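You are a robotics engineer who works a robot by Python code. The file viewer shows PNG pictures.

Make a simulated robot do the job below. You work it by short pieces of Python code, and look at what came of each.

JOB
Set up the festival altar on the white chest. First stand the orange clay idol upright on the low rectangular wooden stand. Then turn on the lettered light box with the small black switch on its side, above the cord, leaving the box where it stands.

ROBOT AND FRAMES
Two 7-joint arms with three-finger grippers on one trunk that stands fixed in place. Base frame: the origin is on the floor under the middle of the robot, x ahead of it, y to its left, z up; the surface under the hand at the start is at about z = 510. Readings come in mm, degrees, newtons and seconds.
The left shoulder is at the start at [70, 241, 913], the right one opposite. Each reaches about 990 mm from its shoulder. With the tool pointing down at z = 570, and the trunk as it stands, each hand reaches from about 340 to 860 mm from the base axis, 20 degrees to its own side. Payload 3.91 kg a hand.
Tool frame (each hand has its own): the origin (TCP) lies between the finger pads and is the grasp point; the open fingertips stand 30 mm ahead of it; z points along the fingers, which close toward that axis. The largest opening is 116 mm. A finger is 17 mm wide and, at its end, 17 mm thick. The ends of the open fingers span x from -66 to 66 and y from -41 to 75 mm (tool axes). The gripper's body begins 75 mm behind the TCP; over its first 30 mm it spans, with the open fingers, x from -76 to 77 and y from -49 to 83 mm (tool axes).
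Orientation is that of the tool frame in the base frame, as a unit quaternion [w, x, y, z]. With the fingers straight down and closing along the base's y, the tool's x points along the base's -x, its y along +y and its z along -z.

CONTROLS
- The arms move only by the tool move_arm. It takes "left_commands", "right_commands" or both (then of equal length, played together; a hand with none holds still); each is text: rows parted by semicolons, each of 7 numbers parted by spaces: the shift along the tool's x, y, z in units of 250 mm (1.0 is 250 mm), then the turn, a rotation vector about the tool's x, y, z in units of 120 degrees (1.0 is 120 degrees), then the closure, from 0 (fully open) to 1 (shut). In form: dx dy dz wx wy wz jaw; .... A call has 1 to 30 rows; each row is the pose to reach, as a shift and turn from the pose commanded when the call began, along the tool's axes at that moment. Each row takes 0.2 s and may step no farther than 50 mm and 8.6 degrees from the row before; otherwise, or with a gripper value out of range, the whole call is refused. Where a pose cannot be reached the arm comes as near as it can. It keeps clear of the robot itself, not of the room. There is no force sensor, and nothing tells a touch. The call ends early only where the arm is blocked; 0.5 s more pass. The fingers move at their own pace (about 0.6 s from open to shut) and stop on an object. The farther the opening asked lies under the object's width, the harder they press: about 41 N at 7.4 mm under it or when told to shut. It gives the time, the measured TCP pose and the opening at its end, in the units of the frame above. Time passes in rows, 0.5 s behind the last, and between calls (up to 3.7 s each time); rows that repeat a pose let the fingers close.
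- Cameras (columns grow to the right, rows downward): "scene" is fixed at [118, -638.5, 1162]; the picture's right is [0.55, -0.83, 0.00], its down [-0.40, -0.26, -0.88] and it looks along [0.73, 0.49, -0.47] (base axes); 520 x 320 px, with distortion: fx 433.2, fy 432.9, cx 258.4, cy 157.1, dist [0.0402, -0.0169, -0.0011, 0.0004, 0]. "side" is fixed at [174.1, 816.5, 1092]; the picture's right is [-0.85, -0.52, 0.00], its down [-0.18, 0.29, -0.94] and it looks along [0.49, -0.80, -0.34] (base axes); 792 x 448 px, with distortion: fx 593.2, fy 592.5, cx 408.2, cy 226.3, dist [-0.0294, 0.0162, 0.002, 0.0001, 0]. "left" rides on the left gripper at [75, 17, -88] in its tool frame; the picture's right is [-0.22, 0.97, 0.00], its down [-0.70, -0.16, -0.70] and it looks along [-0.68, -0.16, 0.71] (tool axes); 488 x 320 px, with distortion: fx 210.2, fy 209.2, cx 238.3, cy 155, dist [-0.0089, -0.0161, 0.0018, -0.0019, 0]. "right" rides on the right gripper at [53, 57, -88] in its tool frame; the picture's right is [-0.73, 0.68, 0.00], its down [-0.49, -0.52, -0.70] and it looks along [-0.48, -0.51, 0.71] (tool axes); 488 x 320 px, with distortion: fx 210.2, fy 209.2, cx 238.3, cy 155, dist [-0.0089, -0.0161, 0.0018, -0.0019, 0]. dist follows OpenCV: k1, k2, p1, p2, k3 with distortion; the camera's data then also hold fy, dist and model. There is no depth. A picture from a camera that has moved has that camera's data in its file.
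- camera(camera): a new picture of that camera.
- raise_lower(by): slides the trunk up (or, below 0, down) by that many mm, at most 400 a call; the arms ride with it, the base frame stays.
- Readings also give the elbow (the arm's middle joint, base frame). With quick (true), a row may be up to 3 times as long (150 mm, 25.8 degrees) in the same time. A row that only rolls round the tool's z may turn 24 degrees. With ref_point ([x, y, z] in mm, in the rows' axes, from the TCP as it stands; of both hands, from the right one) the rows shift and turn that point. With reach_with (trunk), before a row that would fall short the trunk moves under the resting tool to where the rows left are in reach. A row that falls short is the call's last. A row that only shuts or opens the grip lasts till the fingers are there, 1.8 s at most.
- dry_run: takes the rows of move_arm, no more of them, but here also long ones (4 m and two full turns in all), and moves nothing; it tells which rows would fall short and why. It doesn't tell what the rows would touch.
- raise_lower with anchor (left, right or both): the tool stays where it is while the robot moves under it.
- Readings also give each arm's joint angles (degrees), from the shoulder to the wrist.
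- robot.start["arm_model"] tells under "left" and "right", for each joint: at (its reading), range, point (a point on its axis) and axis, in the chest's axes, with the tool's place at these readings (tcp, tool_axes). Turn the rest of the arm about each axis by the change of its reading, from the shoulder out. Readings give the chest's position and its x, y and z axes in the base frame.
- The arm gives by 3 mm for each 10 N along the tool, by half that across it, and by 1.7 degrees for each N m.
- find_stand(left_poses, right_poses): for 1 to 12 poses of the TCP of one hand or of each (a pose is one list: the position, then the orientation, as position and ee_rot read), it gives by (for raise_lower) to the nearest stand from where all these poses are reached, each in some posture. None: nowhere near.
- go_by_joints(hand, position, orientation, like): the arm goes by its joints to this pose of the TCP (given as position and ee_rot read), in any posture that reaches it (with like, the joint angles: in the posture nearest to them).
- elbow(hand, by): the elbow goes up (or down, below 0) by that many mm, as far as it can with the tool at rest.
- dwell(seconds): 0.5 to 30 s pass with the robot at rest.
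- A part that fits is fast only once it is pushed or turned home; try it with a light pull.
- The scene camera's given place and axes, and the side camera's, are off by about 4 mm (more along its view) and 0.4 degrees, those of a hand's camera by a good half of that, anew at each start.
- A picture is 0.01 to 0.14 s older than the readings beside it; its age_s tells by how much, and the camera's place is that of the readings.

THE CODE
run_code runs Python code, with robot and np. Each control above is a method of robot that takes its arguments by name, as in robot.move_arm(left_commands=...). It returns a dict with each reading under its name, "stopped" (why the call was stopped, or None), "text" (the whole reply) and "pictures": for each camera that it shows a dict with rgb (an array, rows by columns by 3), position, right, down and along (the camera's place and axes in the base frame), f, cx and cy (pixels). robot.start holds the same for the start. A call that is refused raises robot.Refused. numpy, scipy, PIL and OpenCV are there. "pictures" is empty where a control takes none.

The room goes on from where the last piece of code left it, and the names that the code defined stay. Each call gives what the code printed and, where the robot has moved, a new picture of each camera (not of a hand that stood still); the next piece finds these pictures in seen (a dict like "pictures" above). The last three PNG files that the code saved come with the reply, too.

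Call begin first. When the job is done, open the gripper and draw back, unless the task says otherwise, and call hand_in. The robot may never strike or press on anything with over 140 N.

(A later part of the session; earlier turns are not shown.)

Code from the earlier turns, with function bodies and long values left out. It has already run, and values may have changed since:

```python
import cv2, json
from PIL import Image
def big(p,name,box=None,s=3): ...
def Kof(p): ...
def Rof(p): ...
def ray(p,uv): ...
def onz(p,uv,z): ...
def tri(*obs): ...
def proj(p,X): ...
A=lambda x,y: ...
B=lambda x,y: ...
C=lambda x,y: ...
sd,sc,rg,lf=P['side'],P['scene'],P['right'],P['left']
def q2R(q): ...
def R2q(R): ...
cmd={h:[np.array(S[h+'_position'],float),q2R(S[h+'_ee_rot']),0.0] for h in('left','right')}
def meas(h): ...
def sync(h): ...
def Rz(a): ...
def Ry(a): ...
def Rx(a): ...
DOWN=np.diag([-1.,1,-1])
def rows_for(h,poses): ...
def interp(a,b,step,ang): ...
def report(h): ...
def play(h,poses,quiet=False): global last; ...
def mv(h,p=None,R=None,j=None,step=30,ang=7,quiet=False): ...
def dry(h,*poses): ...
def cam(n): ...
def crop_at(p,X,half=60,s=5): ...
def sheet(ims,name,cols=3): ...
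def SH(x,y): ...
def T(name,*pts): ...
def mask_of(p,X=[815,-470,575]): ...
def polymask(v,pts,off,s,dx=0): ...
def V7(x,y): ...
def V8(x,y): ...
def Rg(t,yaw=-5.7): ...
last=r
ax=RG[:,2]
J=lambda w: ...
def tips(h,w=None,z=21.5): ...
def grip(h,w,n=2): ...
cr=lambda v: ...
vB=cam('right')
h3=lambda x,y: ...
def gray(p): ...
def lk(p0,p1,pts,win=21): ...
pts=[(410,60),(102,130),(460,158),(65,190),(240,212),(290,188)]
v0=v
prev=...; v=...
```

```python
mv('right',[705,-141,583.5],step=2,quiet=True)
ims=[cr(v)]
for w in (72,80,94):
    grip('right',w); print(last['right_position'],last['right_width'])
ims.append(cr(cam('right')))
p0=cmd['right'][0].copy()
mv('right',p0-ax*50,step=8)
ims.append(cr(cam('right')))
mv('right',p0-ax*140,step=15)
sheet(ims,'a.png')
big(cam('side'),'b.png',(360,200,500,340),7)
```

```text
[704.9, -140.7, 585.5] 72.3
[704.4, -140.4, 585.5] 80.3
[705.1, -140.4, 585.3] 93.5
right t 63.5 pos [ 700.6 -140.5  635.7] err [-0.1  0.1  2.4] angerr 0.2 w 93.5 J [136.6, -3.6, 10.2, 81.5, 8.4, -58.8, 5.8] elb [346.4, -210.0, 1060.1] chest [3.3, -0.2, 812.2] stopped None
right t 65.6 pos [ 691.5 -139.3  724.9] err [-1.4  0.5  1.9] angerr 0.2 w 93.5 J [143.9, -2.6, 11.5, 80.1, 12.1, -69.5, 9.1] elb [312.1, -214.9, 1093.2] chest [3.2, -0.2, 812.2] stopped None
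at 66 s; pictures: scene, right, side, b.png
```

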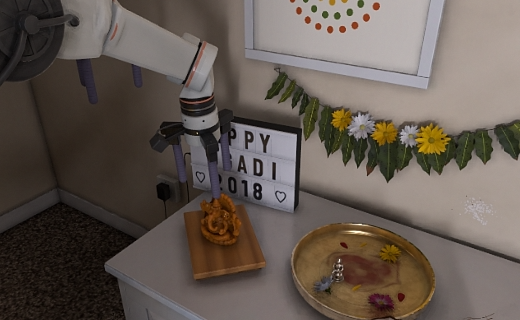

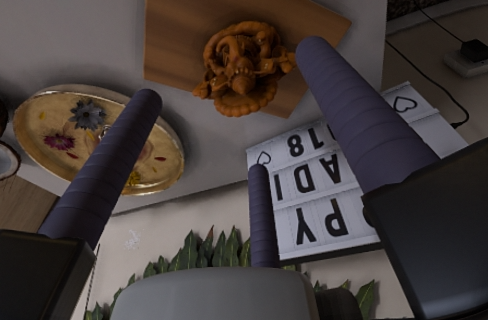

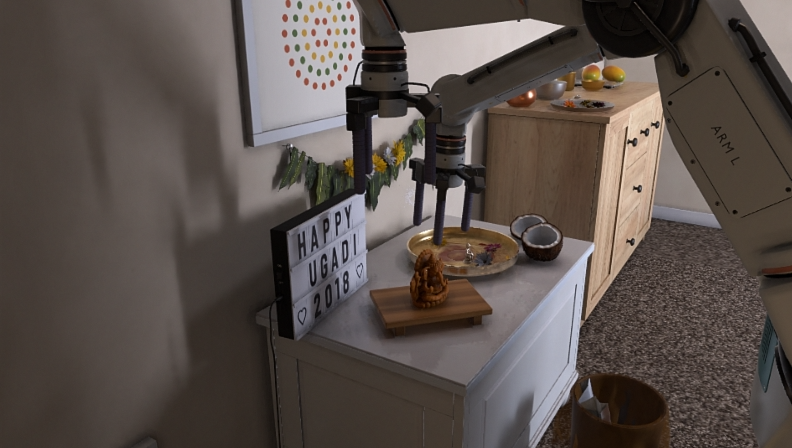

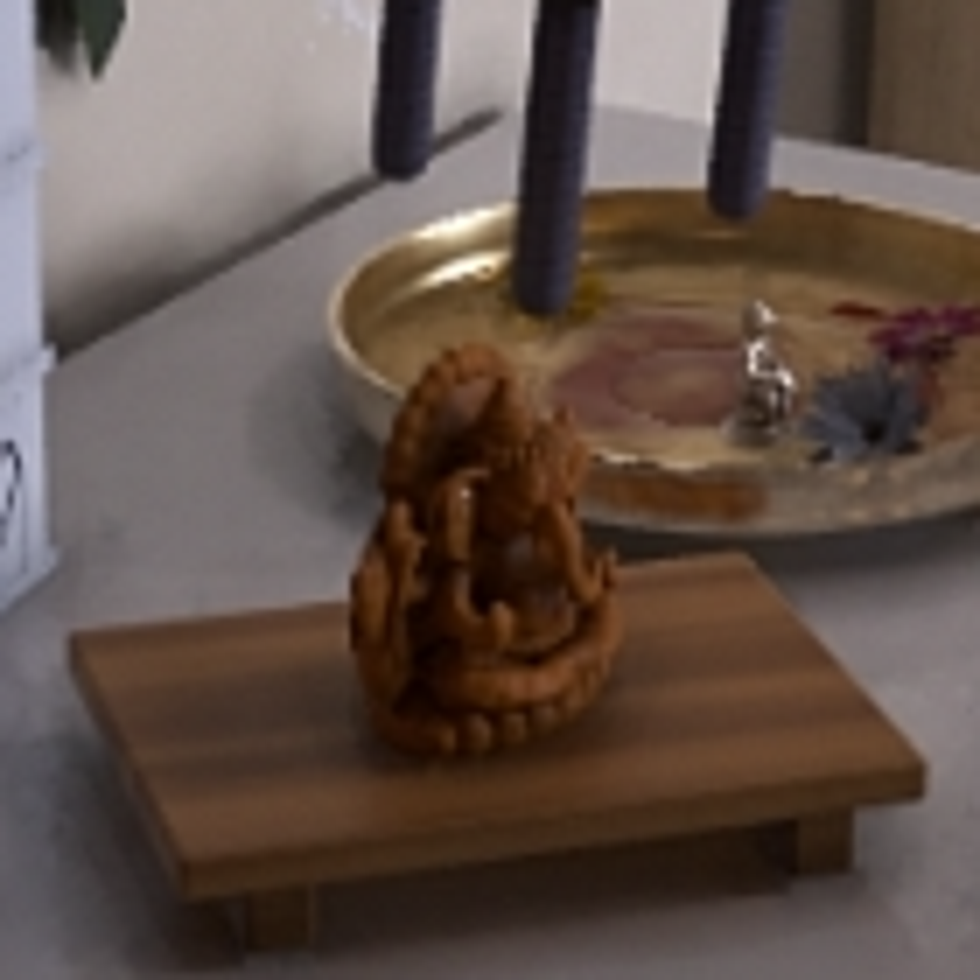

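```python
mv('right',[690,-270,790],Rz(24)@DOWN,step=30)
def enh(p,box,s,g=0.5,gain=1.0):
    im=(np.clip(p['rgb']/255.*gain,0,1)**g*255).astype(np.uint8)
    im=Image.fromarray(im).crop(box); return im.resize((int(im.width*s),int(im.height*s)),Image.BICUBIC)
fr=[cam('side') for _ in range(5)]
sdA=dict(fr[0]); sdA['rgb']=np.mean([f['rgb'] for f in fr],0).round().astype(np.uint8)
enh(sdA,(250,220,330,345),9,0.5,2).save('a.png')
sc0=cam('scene')
def look(az,el,roll):
    # tool z at azimuth az, pitched down by el; roll=0: tool x to the left (horizontal), roll=90: tool x up
    z=np.array([np.cos(np.radians(el))*np.cos(np.radians(az)),np.cos(np.radians(el))*np.sin(np.radians(az)),-np.sin(np.radians(el))])
    l=np.array([-np.sin(np.radians(az)),np.cos(np.radians(az)),0]); u=np.cross(z,l)
    x=l*np.cos(np.radians(roll))+u*np.sin(np.radians(roll))
    return np.column_stack([x,np.cross(z,x),z])
sync('left')
SW=np.array([897,87,640.])
for roll in (0,-45,-90,45,90):
  for el in (10,30):
    R=look(-55,el,roll); print(roll,el); dry('left',([680,200,800],R),(SW-R[:,2]*110,R),(SW-R[:,2]*30,R))
```

```text
right t 67.2 pos [ 688.3 -270.1  791.7] err [-1.7 -0.1  1.7] angerr 0.3 w 93.5 J [146.3, 8.2, 6.5, 73.7, 14.5, -86.9, 5.6] elb [299.6, -290.9, 1100.9] chest [3.3, -0.5, 812.2] stopped None
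0 10
every row is in reach
0 30
every row is in reach
-45 10
every row is in reach
-45 30
every row is in reach
-90 10
every row is in reach
-90 30
every row is in reach
45 10
every row is in reach
45 30
every row is in reach
90 10
every row is in reach
90 30
every row is in reach
at 67 s; pictures: scene, right, side, a.png
```

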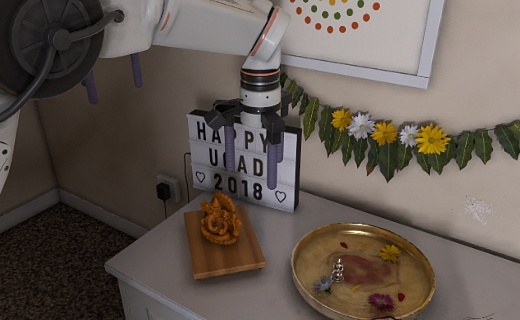

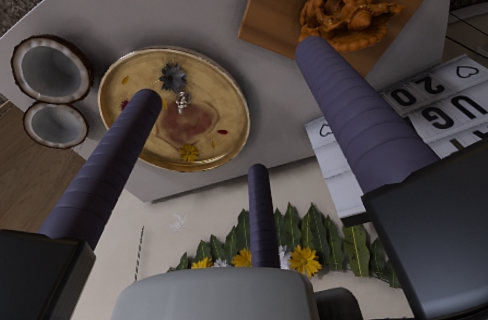

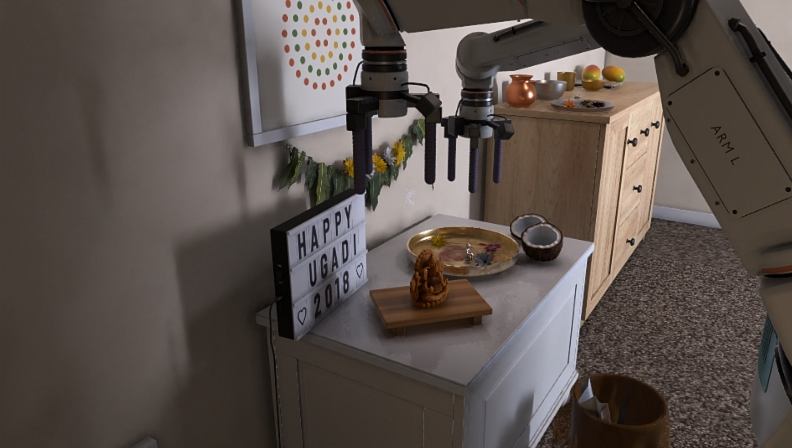

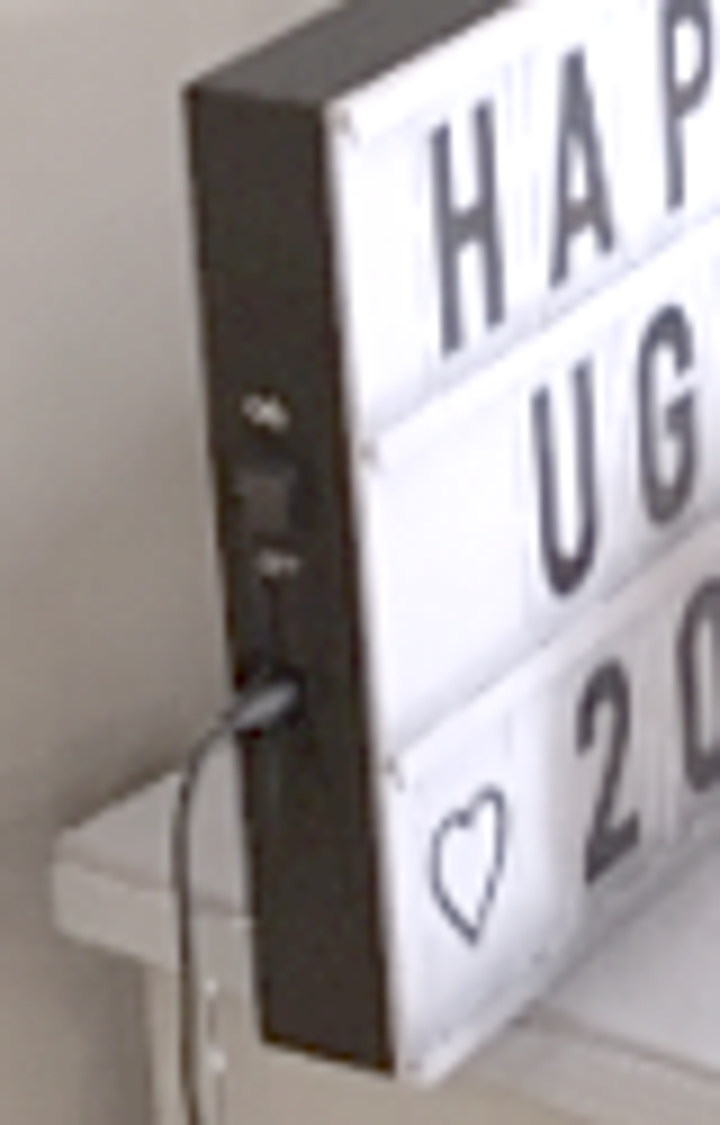

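```python
RL=look(-50,10,-30)
print(RL, RL@np.array([np.cos(np.radians(210)),np.sin(np.radians(210)),0]))
for ro in (-30,30):
    R=look(-50,10,ro); print(ro,R@np.array([np.cos(np.radians(210)),np.sin(np.radians(210)),0]),R@np.array([75,17,0]))
mv('left',[660,220,850],None,step=30)
```

```text
[[ 0.6  0.5  0.6]
 [ 0.6  0.2 -0.8]
 [-0.5  0.9 -0.2]] [-0.8 -0.6 -0. ]
-30 [-0.8 -0.6 -0. ] [ 53.7  50.2 -22.4]
30 [-0.5 -0.2 -0.9] [49.1 29.3 51.4]
left t 69.3 pos [658.3 219.3 850.8] err [-1.7 -0.7  0.8] angerr 0.0 w 115.8 J [152.5, 5.2, 9.5, 75.2, 18.8, -93.6, 36.0] elb [267.2, 268.1, 1124.5] chest [3.2, -0.2, 812.2] stopped None
at 69 s; pictures: scene, left, side
```

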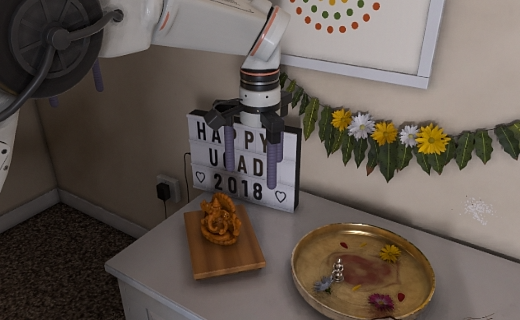

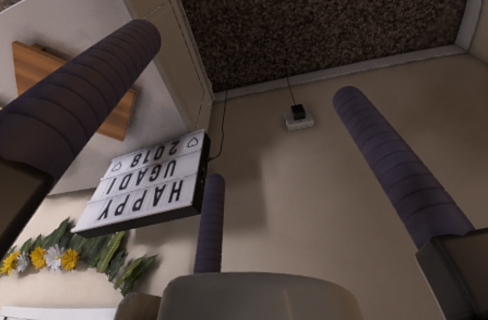

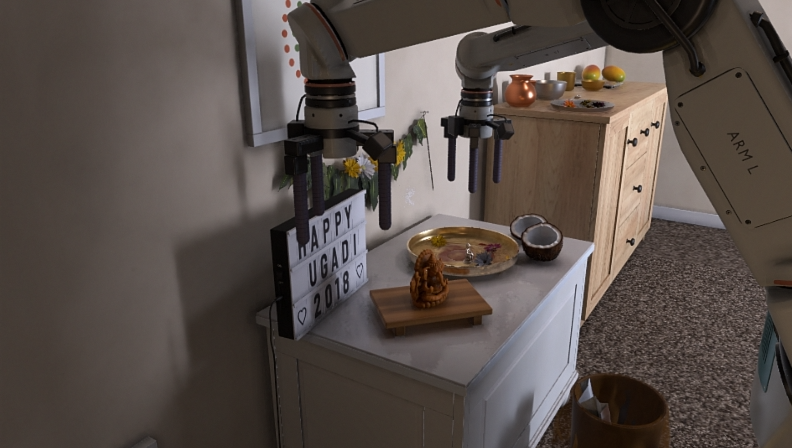

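```python
dry('left',([750,220,730],RL),(SW+[0,0,10]-RL[:,2]*130,RL))
mv('left',[750,220,730],RL,step=25,ang=7)
lv=[cam('left')]
mv('left',SW+[0,0,10]-RL[:,2]*130,RL,step=20)
lv.append(cam('left'))
enh(lv[-1],(0,0,488,320),3,0.6,1.3).save('a.png')
```

```text
every row is in reach
left t 74.5 pos [747.  220.9 730. ] err [-3.   0.9  0. ] angerr 0.3 w 115.8 J [79.7, 65.4, 97.4, 96.8, -24.2, -23.3, -120.6] elb [250.3, 564.6, 784.8] chest [2.9, -0.2, 812.9] stopped None
left t 76.0 pos [812.  185.5 673.5] err [-2.7  0.4  0.9] angerr 0.2 w 115.8 J [73.2, 52.5, 101.1, 82.3, -21.5, -24.8, -128.3] elb [311.8, 517.2, 747.6] chest [3.3, -0.3, 812.9] stopped None
at 76 s; pictures: scene, left, side, a.png
```

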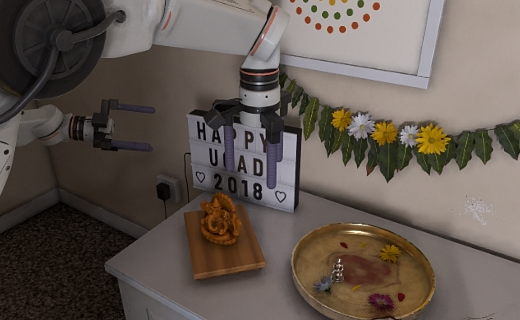

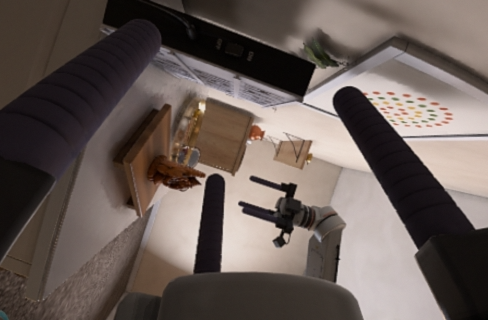

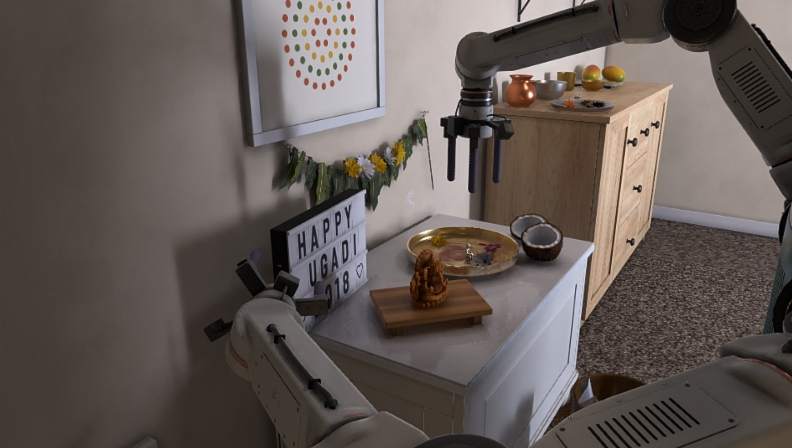

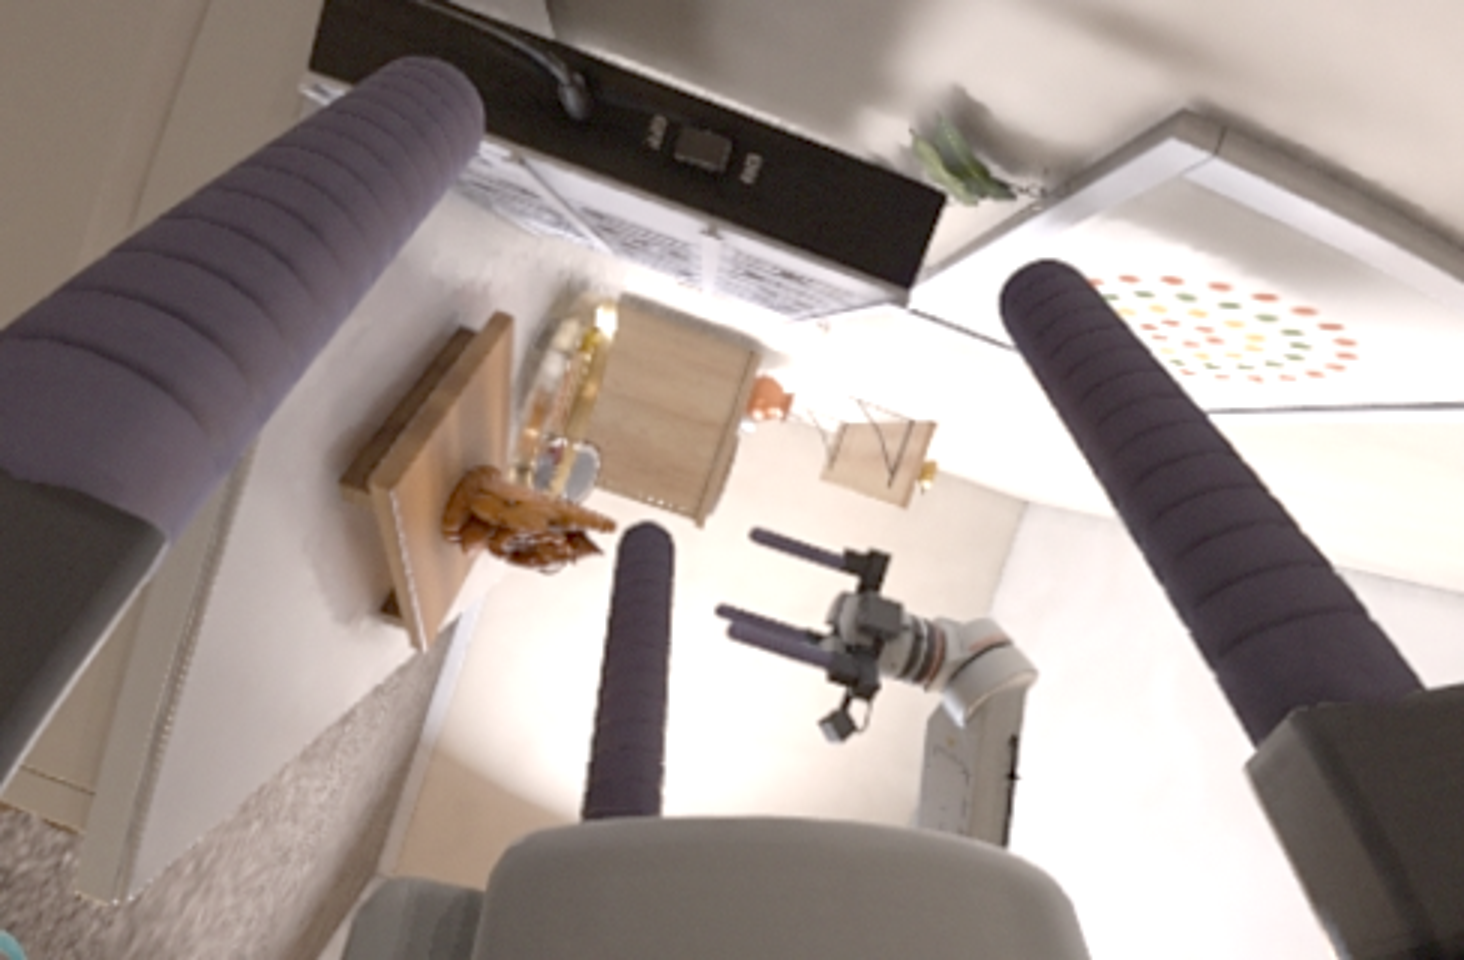

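```python
def avgcam(n,k=4):
    fr=[cam(n) for _ in range(k)]; q=dict(fr[-1]); q['rgb']=np.mean([f['rgb'] for f in fr],0).round().astype(np.uint8); return q
grip('left',76)
lv=[]
for p in ([845,140,660],[895,150,700],[915,150,650],[800,125,650]):
    mv('left',p,RL,step=15); lv.append(avgcam('left')); print(lv[-1]['position'])
ims=[];lo=[]
for v in lv:
    u=proj(v,[897,87,648])[0].round().astype(int); box=(u[0]-40,u[1]-30,u[0]+40,u[1]+30); lo.append(box[:2]); ims.append(enh(v,box,10,0.5,2.5))
print(lo); sheet(ims,'a.png',2)
```

```text
left t 78.1 pos [843.7 138.3 660.6] err [-1.3 -1.7  0.6] angerr 0.2 w 75.9 J [73.7, 44.5, 100.1, 75.7, -22.6, -23.1, -129.2] elb [345.8, 477.6, 741.1] chest [3.6, 0.4, 813.2] stopped None
[841.4 254.9 654.2]
left t 79.5 pos [893.4 150.4 700.4] err [-1.6  0.4  0.4] angerr 0.2 w 75.9 J [78.8, 38.0, 100.1, 61.9, -20.0, -32.1, -125.6] elb [377.0, 445.3, 759.3] chest [3.6, 0.5, 813.2] stopped None
[891.4 268.2 693.9]
left t 80.7 pos [914.2 150.2 650.3] err [-0.8  0.2  0.3] angerr 0.3 w 75.9 J [74.0, 32.2, 104.3, 51.8, -16.9, -36.7, -132.3] elb [388.5, 413.0, 729.1] chest [3.7, 0.4, 813.2] stopped None
[912.  265.  644.5]
left t 82.7 pos [799.7 125.7 652.5] err [-0.3  0.7  2.5] angerr 0.3 w 75.9 J [73.6, 49.6, 96.9, 86.9, -24.0, -14.8, -130.7] elb [326.2, 501.8, 742.8] chest [3.3, 0.5, 813.2] stopped None
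[796.4 241.1 645.3]
[(np.int64(201), np.int64(44)), (np.int64(135), np.int64(88)), (np.int64(183), np.int64(131)), (np.int64(234), np.int64(-15))]
at 83 s; pictures: scene, left, side, a.png
```

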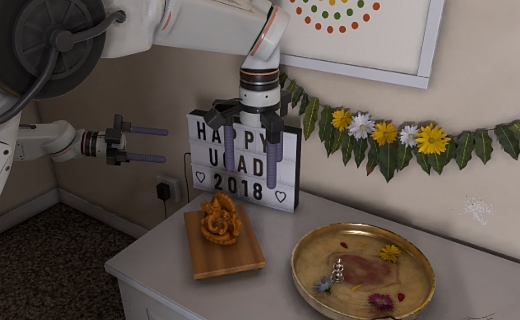

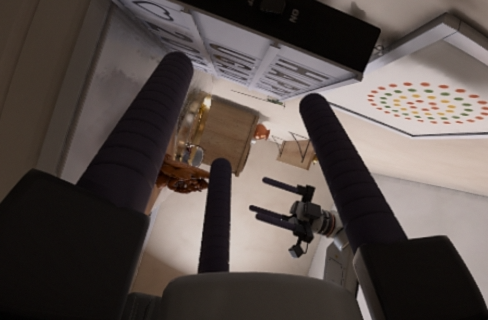

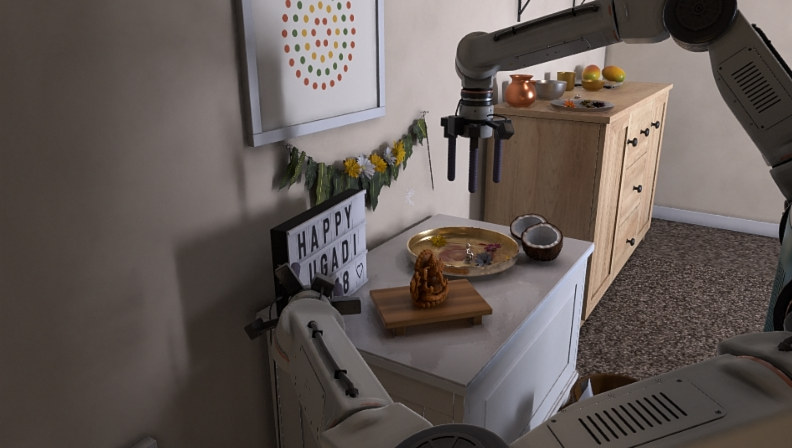

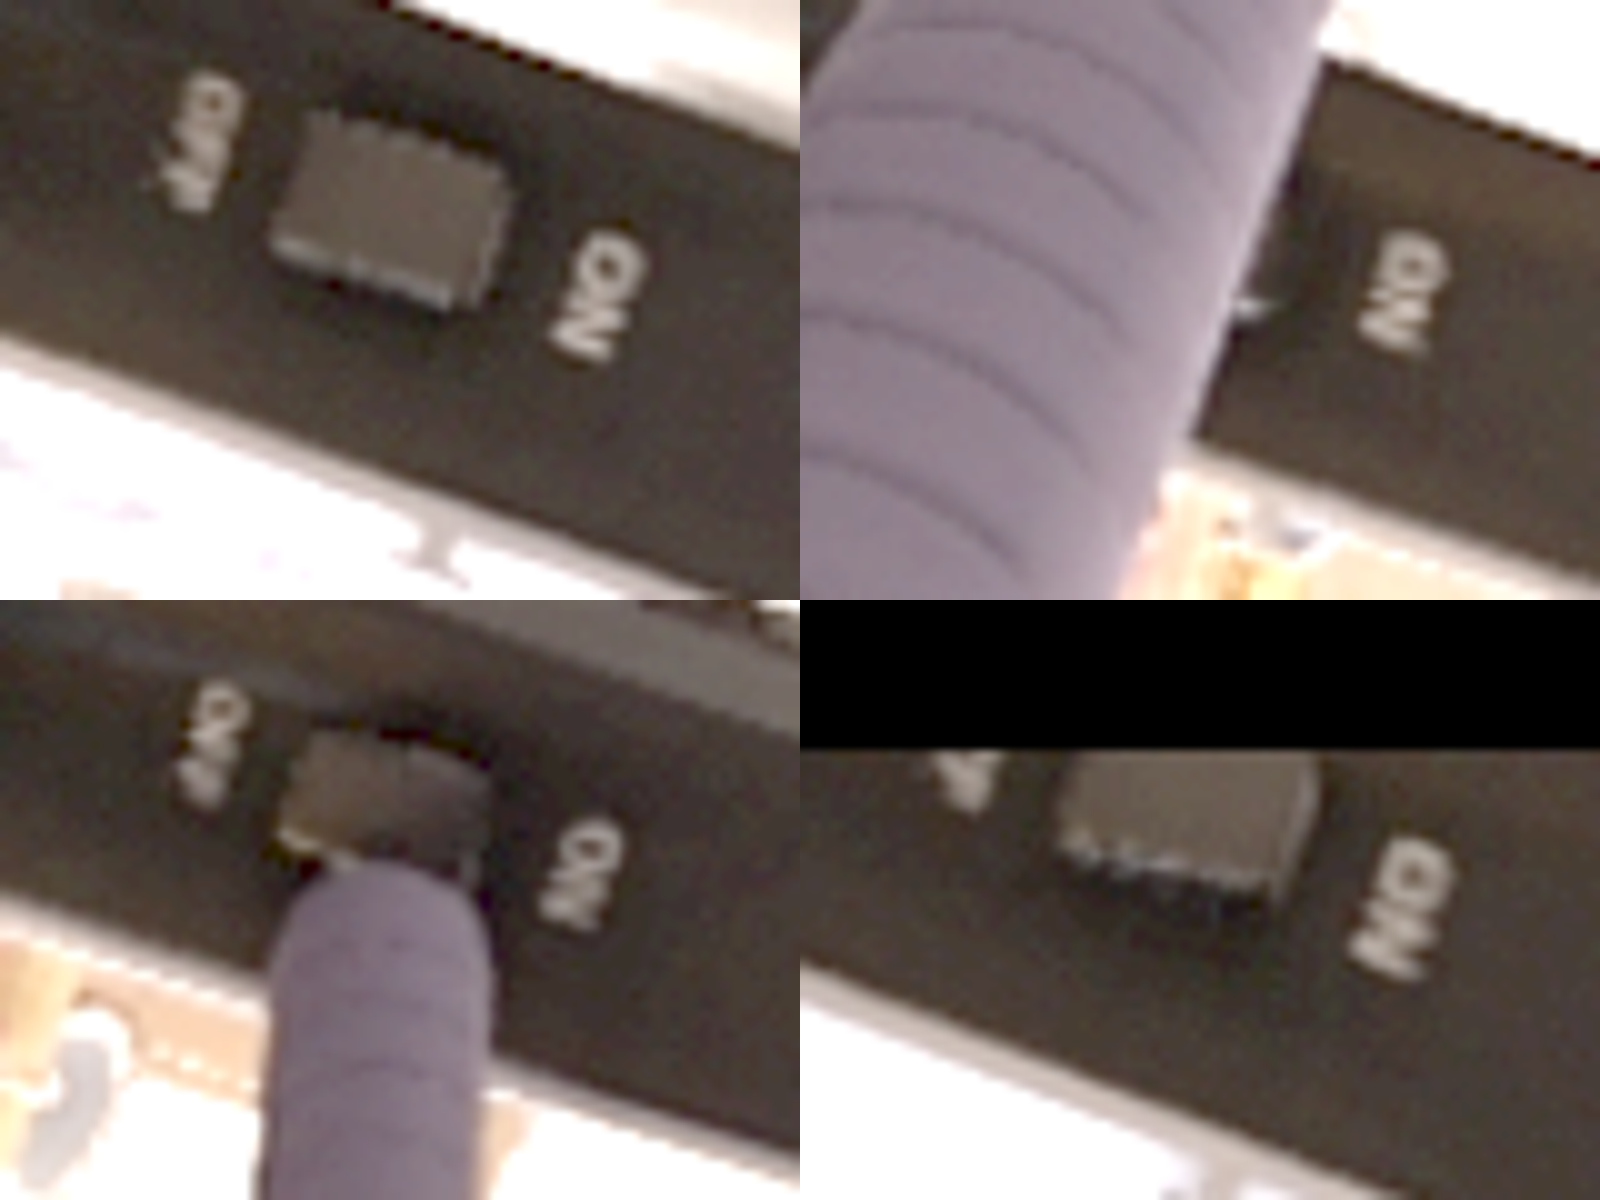

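```python
def LV(x,y):
    i=int(x//800)+2*int(y//600); return lv[i],(lo[i][0]+(x%800)/10-.5,lo[i][1]+(y%600)/10-.5)
def TL(n,*pts,extra=()):
    X,e=tri(*[LV(*p) for p in pts],*extra); print(n,X,e); return X
ON=TL('ON',(600,295),(1405,292),(583,873),(1402,908))
OFF=TL('OFF',(200,143),(213,745))
TL('ON O',(615,260),(1415,260),(595,845),(1418,870))
TL('OFF lastF',(185,195),(203,793),(965,795))
c1=TL('lower front',(272,242),(278,835),(1060,845))
c2=TL('upper front',(462,300),(1272,880),(1245,305))
c3=TL('lower back',(315,113),(312,735))
c4=TL('upper back',(508,168),(490,775))
ims=[enh(v,(0,0,488,320),2,0.6,1.5) for v in lv]; sheet(ims,'a.png',2)
```

```text
ON [904.2  83.9 662.2] [0.1 0.2 0.3 0.1]
OFF [904.1  83.9 628.3] [0. 0.]
ON O [906.9  84.6 662.3] [0.2 0.1 0.3 0. ]
OFF lastF [899.9  83.7 628.8] [0.3 0.1 0.2]
lower front [898.6  84.3 636.4] [0.1 0.3 0.4]
upper front [897.9  90.7 651.9] [0.4 0.1 0.4]
lower back [907.8  88.2 636.3] [0.2 0.2]
upper back [909.6  87.3 651.7] [0.3 0.3]
at 83 s; pictures: a.png
```

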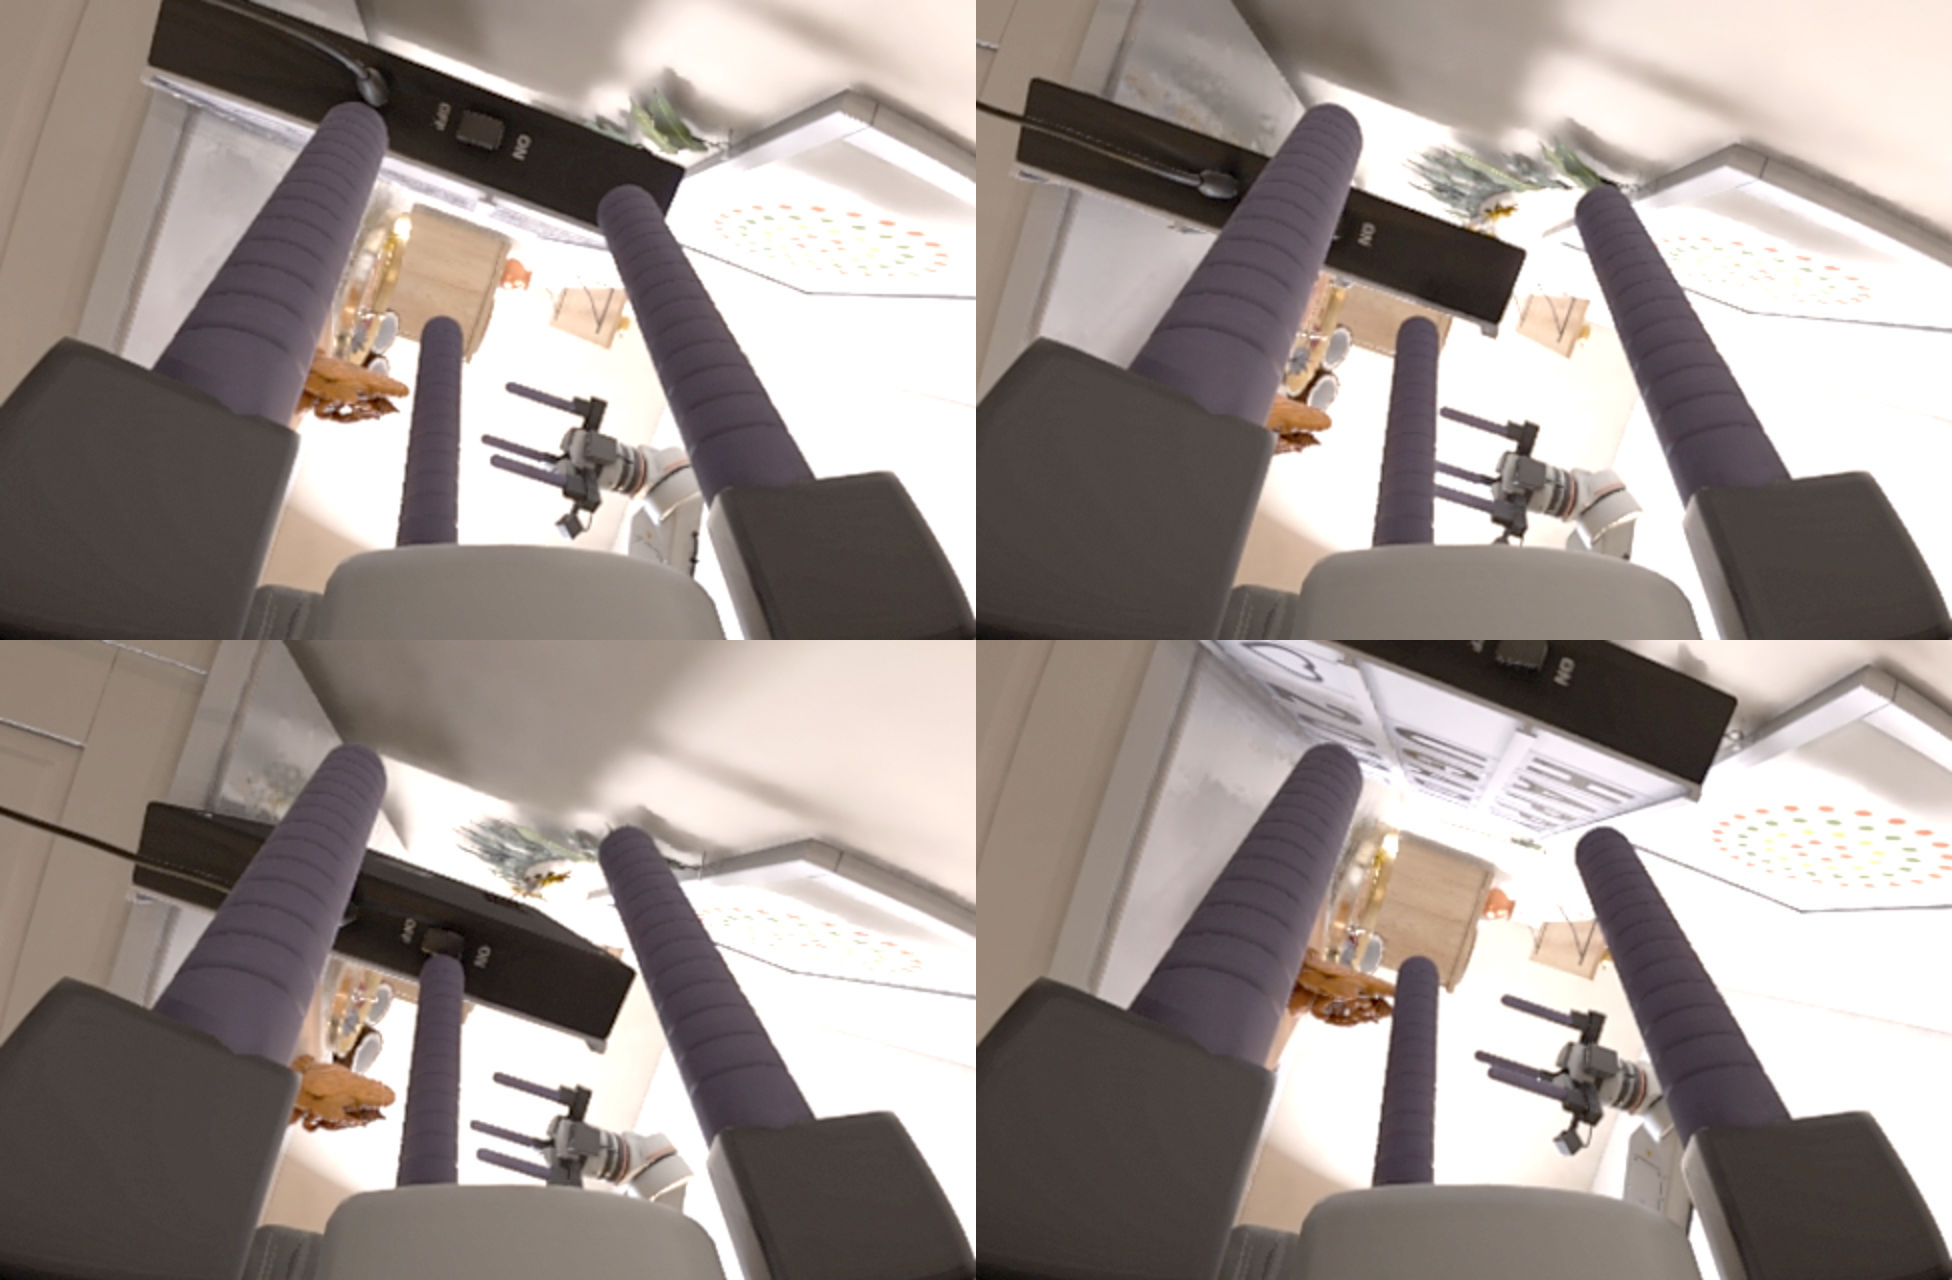

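```python
def LF(x,y):
    i=int(x//976)+2*int(y//640); return lv[i],((x%976)/2-.25,(y%640)/2-.25)
for n,pts in dict(topback=[(686,171),(1526,250),(636,968),(1738,696)],topfront=[(1497,325),(604,1040),(1702,783)],botback=[(1032,77),(148,801)],botfront=[(147,66),(1016,161),(133,883)]).items():
    print(n,tri(*[LF(*p) for p in pts]))
def boxframe(a):
    return np.array([np.cos(np.radians(a)),np.sin(np.radians(a)),0]),np.array([-np.sin(np.radians(a)),np.cos(np.radians(a)),0])
def Rstop(a=8,pitch=25,toe=10):
    D,L=boxframe(a); Z=np.array([0,0,1.])
    d=D*np.cos(np.radians(pitch))-Z*np.sin(np.radians(pitch))
    z=d*np.cos(np.radians(toe))+L*np.sin(np.radians(toe)); l=L*np.cos(np.radians(toe))-d*np.sin(np.radians(toe))
    e60=np.cross(l,z)   # tool direction 60 deg
    x=e60*np.cos(np.radians(60))-l*np.sin(np.radians(60))
    return np.column_stack([x,np.cross(z,x),z])
RS=Rstop()
with np.printoptions(precision=2): print(RS,RS@np.array([53,57,0]))
dry('right',([780,-300,750],RS),([860,-300,690],RS),([930,-240,660],RS))
```

```text
topback (array([921.3,  83.6, 729.9]), array([1.7, 0.4, 1.2, 1.2]))
topfront (array([886. ,  81.1, 728.8]), array([1.2, 1.1, 0.6]))
botback (array([919.2,  89.4, 515.3]), array([0.1, 0.1]))
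botfront (array([884.4,  80.2, 512.5]), array([0.3, 0.8, 0.7]))
[[ 0.04 -0.51  0.86]
 [-0.86  0.43  0.3 ]
 [-0.52 -0.75 -0.42]] [-26.65 -21.05 -70.03]
every row is in reach
at 83 s; pictures: scene, side
```

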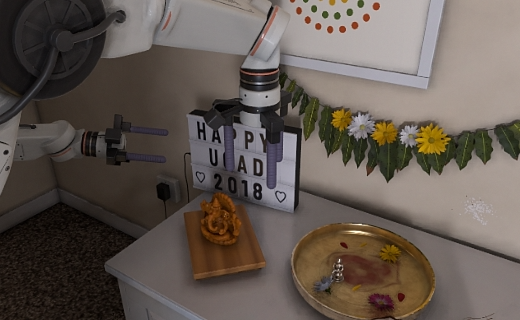

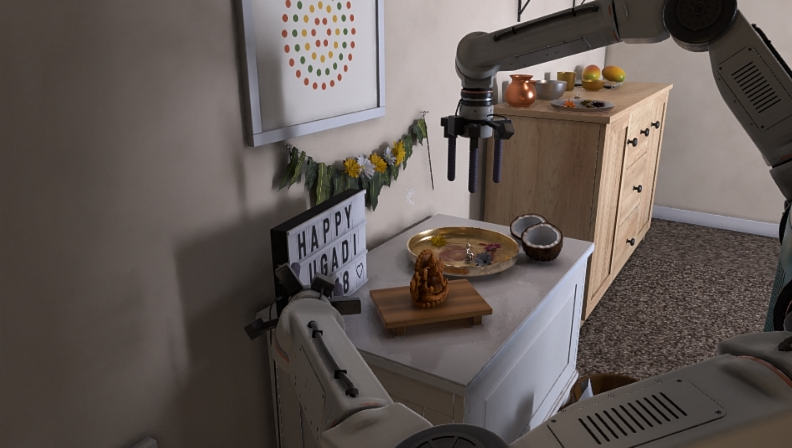

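```python
mv('right',[780,-300,750],RS,step=25)
grip('right',36)
rv=[]
for p in ([820,-330,730],[870,-300,670]):
    mv('right',p,RS,step=15); rv.append(avgcam('right',2)); print(rv[-1]['position'])
sheet([enh(v,(0,0,488,320),2,0.7,1.3) for v in rv],'a.png',2)
```

```text
right t 85.6 pos [ 780.2 -297.7  751.6] err [0.2 2.3 1.6] angerr 0.2 w 93.5 J [147.3, 35.4, 10.3, 101.9, -50.2, 12.5, -56.6] elb [262.9, -450.8, 1051.2] chest [4.3, 0.7, 813.0] stopped None
right t 87.8 pos [ 819.9 -328.9  731.4] err [-0.1  1.1  1.4] angerr 0.2 w 36.3 J [137.4, 42.7, 20.5, 92.2, -56.2, 4.8, -55.1] elb [282.4, -484.5, 996.4] chest [4.5, 0.3, 813.0] stopped None
[ 718.3 -374.9  698.1]
right t 89.5 pos [ 867.8 -297.5  671.5] err [-2.2  2.5  1.5] angerr 0.2 w 36.3 J [124.0, 36.0, 25.6, 82.1, -56.7, 9.4, -54.6] elb [341.3, -445.1, 960.7] chest [4.8, 0.4, 813.0] stopped None
[ 767.6 -343.   638.9]
at 89 s; pictures: scene, right, side, a.png
```

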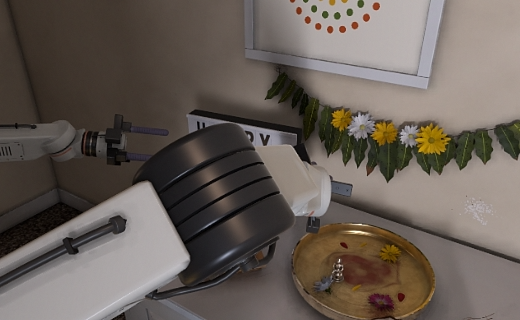

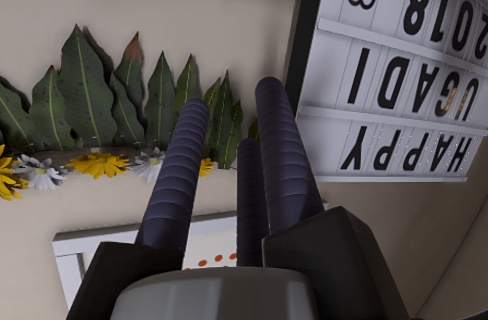

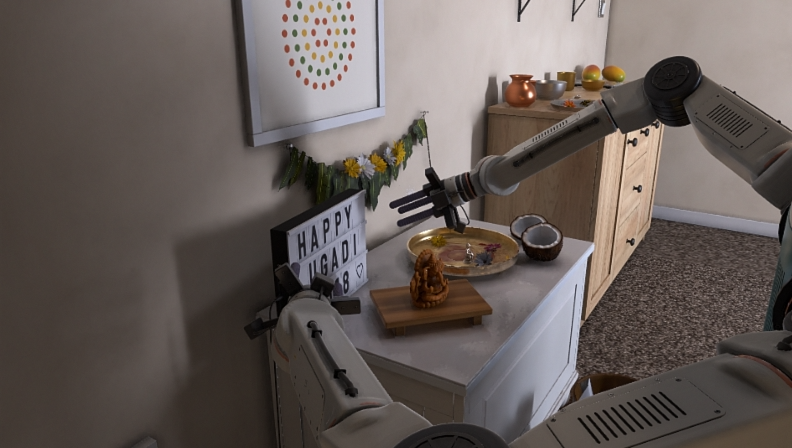

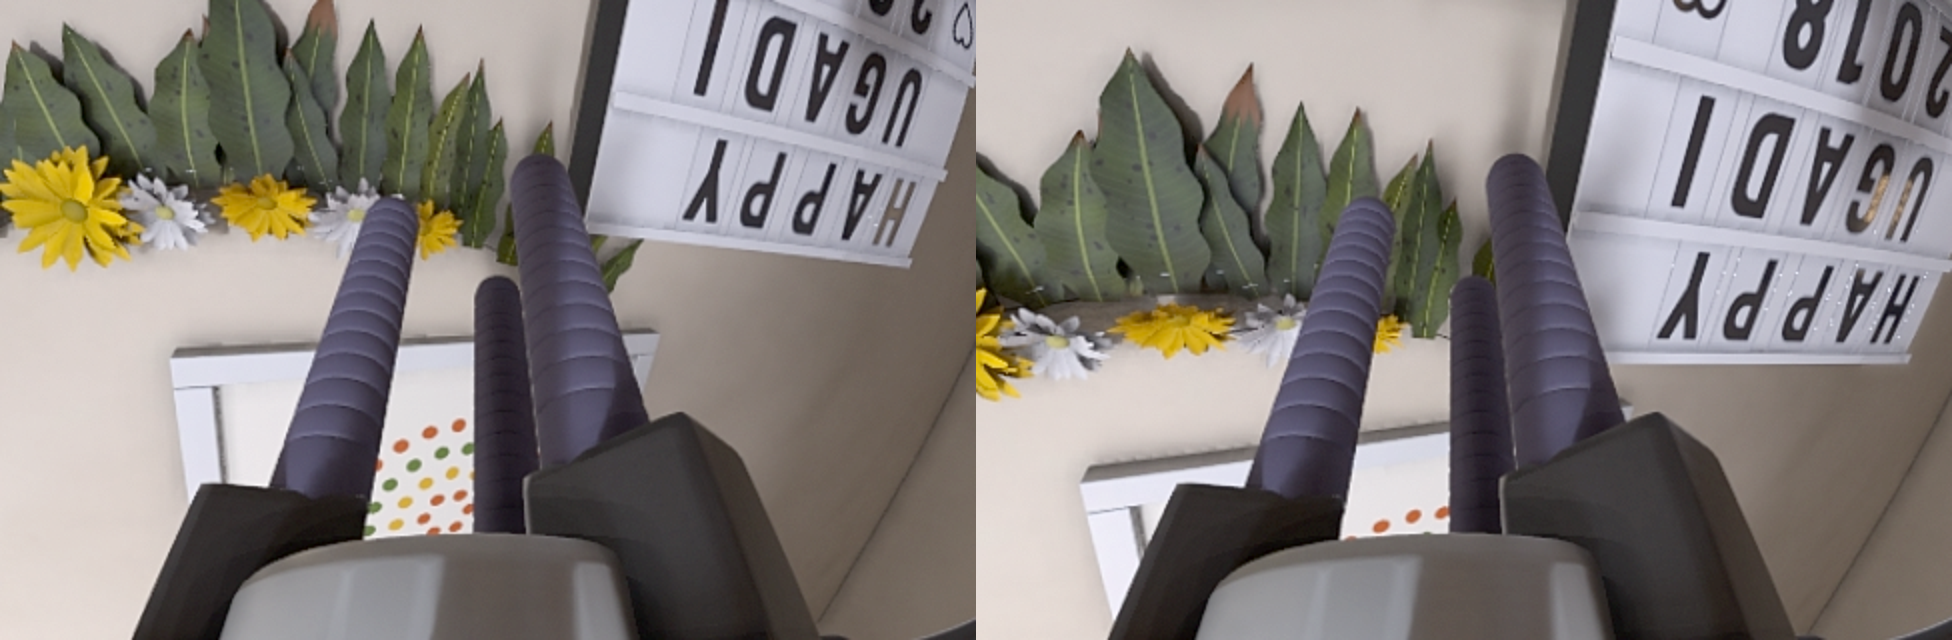

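```python
def RV(x,y):
    i=int(x//976); return rv[i],((x%976)/2-.25,y/2-.25)
print('rail2 end',tri(RV(615,100),RV(1577,220),(vB,h3(1115,487))),tri(RV(615,100),RV(1577,220)))
print('I bottom',tri(RV(703,93),RV(1682,232),(vB,h3(1352,550))))
print('bot corner',tri((vB,h3(1040,347)),(sc,B(612,490)),(sd,A(512,482))))
print('leaf',tri(RV(481,60),RV(1428,140)),tri(RV(420,27),RV(1358,110)))
print('top corner',tri(RV(587,230),(sc0,(297.5,134)),(sd,A(497,130))))
print('top left corner',tri(RV(912,266),RV(1910,362),LF(1697,798)))
mv('right',[880,-262,660],RS,step=10); rv.append(avgcam('right',2)); print(rv[-1]['position'])
enh(rv[-1],(0,0,488,320),3,0.7,1.3).save('a.png')
```

```text
rail2 end (array([ 868.1, -247.3,  650.9]), array([17.4,  9.9, 23.7])) (array([ 922.6, -215.3,  656.3]), array([0., 0.]))
I bottom (array([ 900. , -173.4,  650.5]), array([4.6, 4.3, 3.7]))
bot corner (array([ 920.4, -212. ,  510. ]), array([2.7, 4.9, 2.7]))
leaf (array([1037.8, -249.8,  627.9]), array([0.1, 0.1])) (array([1039.2, -294.8,  617.1]), array([0.8, 0.8]))
top corner (array([ 926.1, -211.9,  727. ]), array([0.9, 5.5, 6.1]))
top left corner (array([879.1,  83.2, 727.7]), array([1.1, 1. , 0.2]))
right t 90.8 pos [ 878.8 -260.8  663.4] err [-1.2  1.2  3.4] angerr 0.2 w 36.3 J [123.7, 28.5, 21.7, 81.1, -51.3, 13.7, -54.8] elb [359.0, -407.3, 971.7] chest [4.3, 1.1, 813.7] stopped None
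[ 777.  -308.6  629.3]
at 91 s; pictures: scene, right, side, a.png
```

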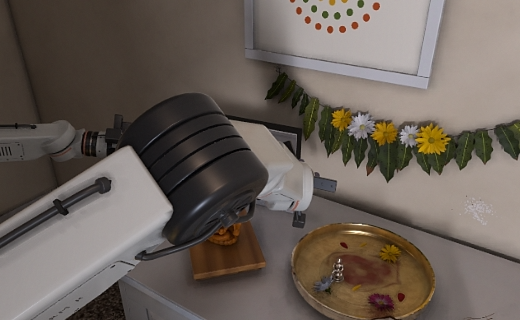

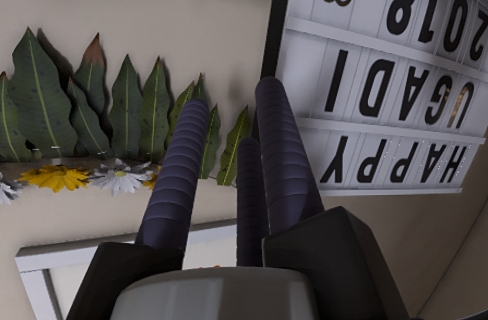

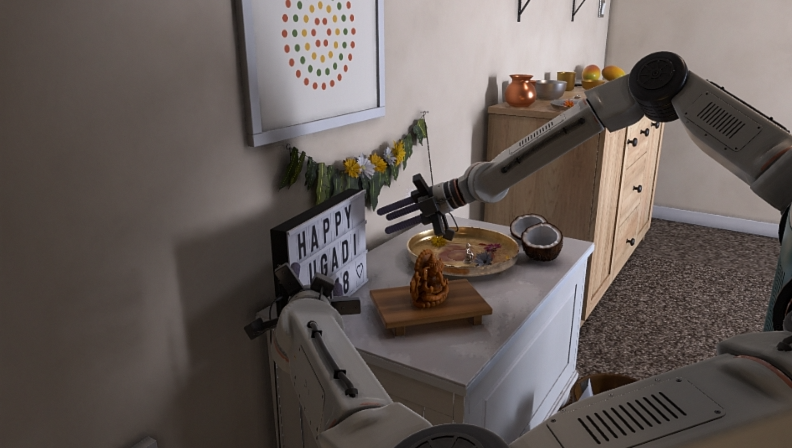

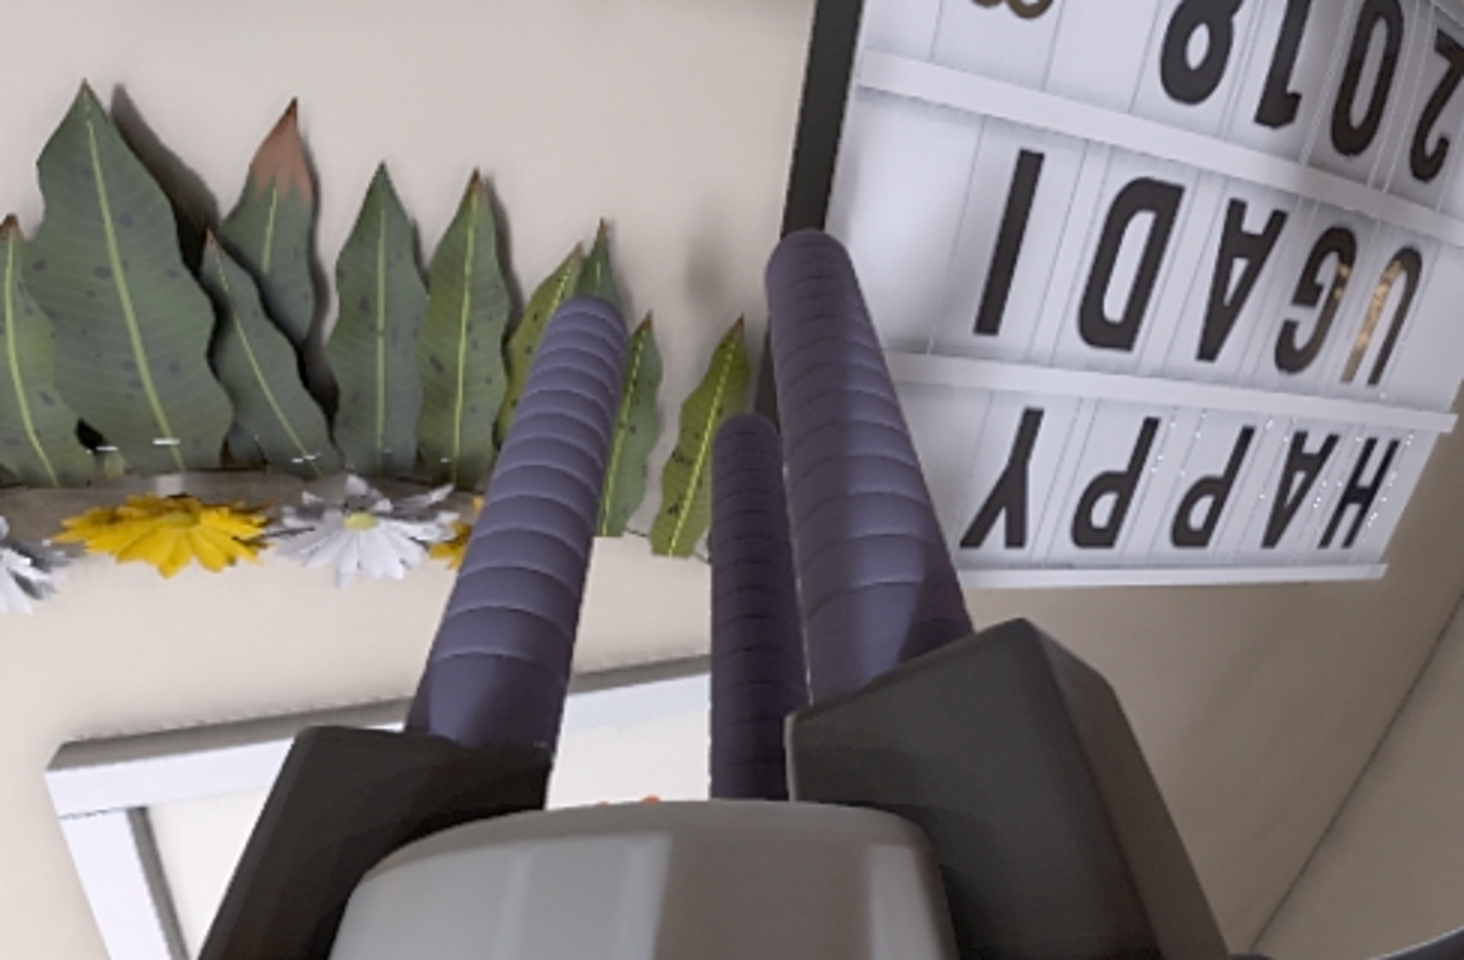

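```python
Dv,Lv=boxframe(8.3); E=np.array([947.4,-212.3,650])
grip('right',28)
def stop_pose(gap,w=28):
    r=w/2+8.5; l=RS@np.array([np.cos(np.radians(150)),np.sin(np.radians(150)),0])
    return E-(8.5+gap)*Lv-21.5*RS[:,2]-r/2*l
bias=np.array([1.2,-1.2,-2.5])
def gaps(): 
    t=tips('right')[:2]; return 'gap',-(t-E)@Lv-8.5,'s',(t-E)@Dv,'z',t[:,2]
l0=avgcam('left',2); lpts=[(364,55),(294,15),(360,78),(378,29),(273,47)]
mv('right',stop_pose(25)-Dv*30+bias,step=10); print(gaps())
mv('right',stop_pose(12)+bias,step=8); print(gaps())
v=cam('right'); enh(v,(170,20,370,220),5,0.7,1.3).save('a.png')
print(proj(v,tips('right')))
print(proj(v,[E+Dv*18+[0,0,-30],E+Dv*18+[0,0,30],E-Dv*18+[0,0,-30],E-Dv*18+[0,0,30]]))
with np.printoptions(precision=2): print((lk(l0,avgcam('left',2),lpts)-lpts).ravel())
big(cam('scene'),'b.png',(250,120,380,250),6)
```

```text
right t 92.6 pos [ 907.3 -266.2  660.9] err [-1.3  1.9  5.3] angerr 0.3 w 27.7 J [117.0, 30.8, 30.3, 73.0, -57.0, 7.2, -51.9] elb [375.0, -415.2, 936.8] chest [4.3, 0.9, 813.7] stopped None
('gap', array([24.5, 24.4]), 's', array([-38.1, -21.8]), 'z', array([635.2, 670.3]))
right t 94.0 pos [ 935.8 -250.3  658. ] err [-0.6  0.6  2.4] angerr 0.5 w 27.7 J [110.8, 29.5, 38.7, 65.2, -59.3, 1.5, -50.5] elb [387.7, -407.7, 908.6] chest [4.4, 1.0, 813.7] stopped None
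('gap', array([13. , 12.9]), 's', array([-7.5,  8.8]), 'z', array([632.2, 667.3]))
[[264.  101.1]
 [247.1 149.2]
 [201.9 117.8]]
[[282.8  82.5]
 [267.2 161.8]
 [311.6  85.3]
 [288.  183.6]]
[-0.19  0.08 -0.2  -0.27 -0.14 -0.15 -0.25 -0.   -0.16 -0.29]
at 94 s; pictures: scene, right, side, a.png, b.png
```

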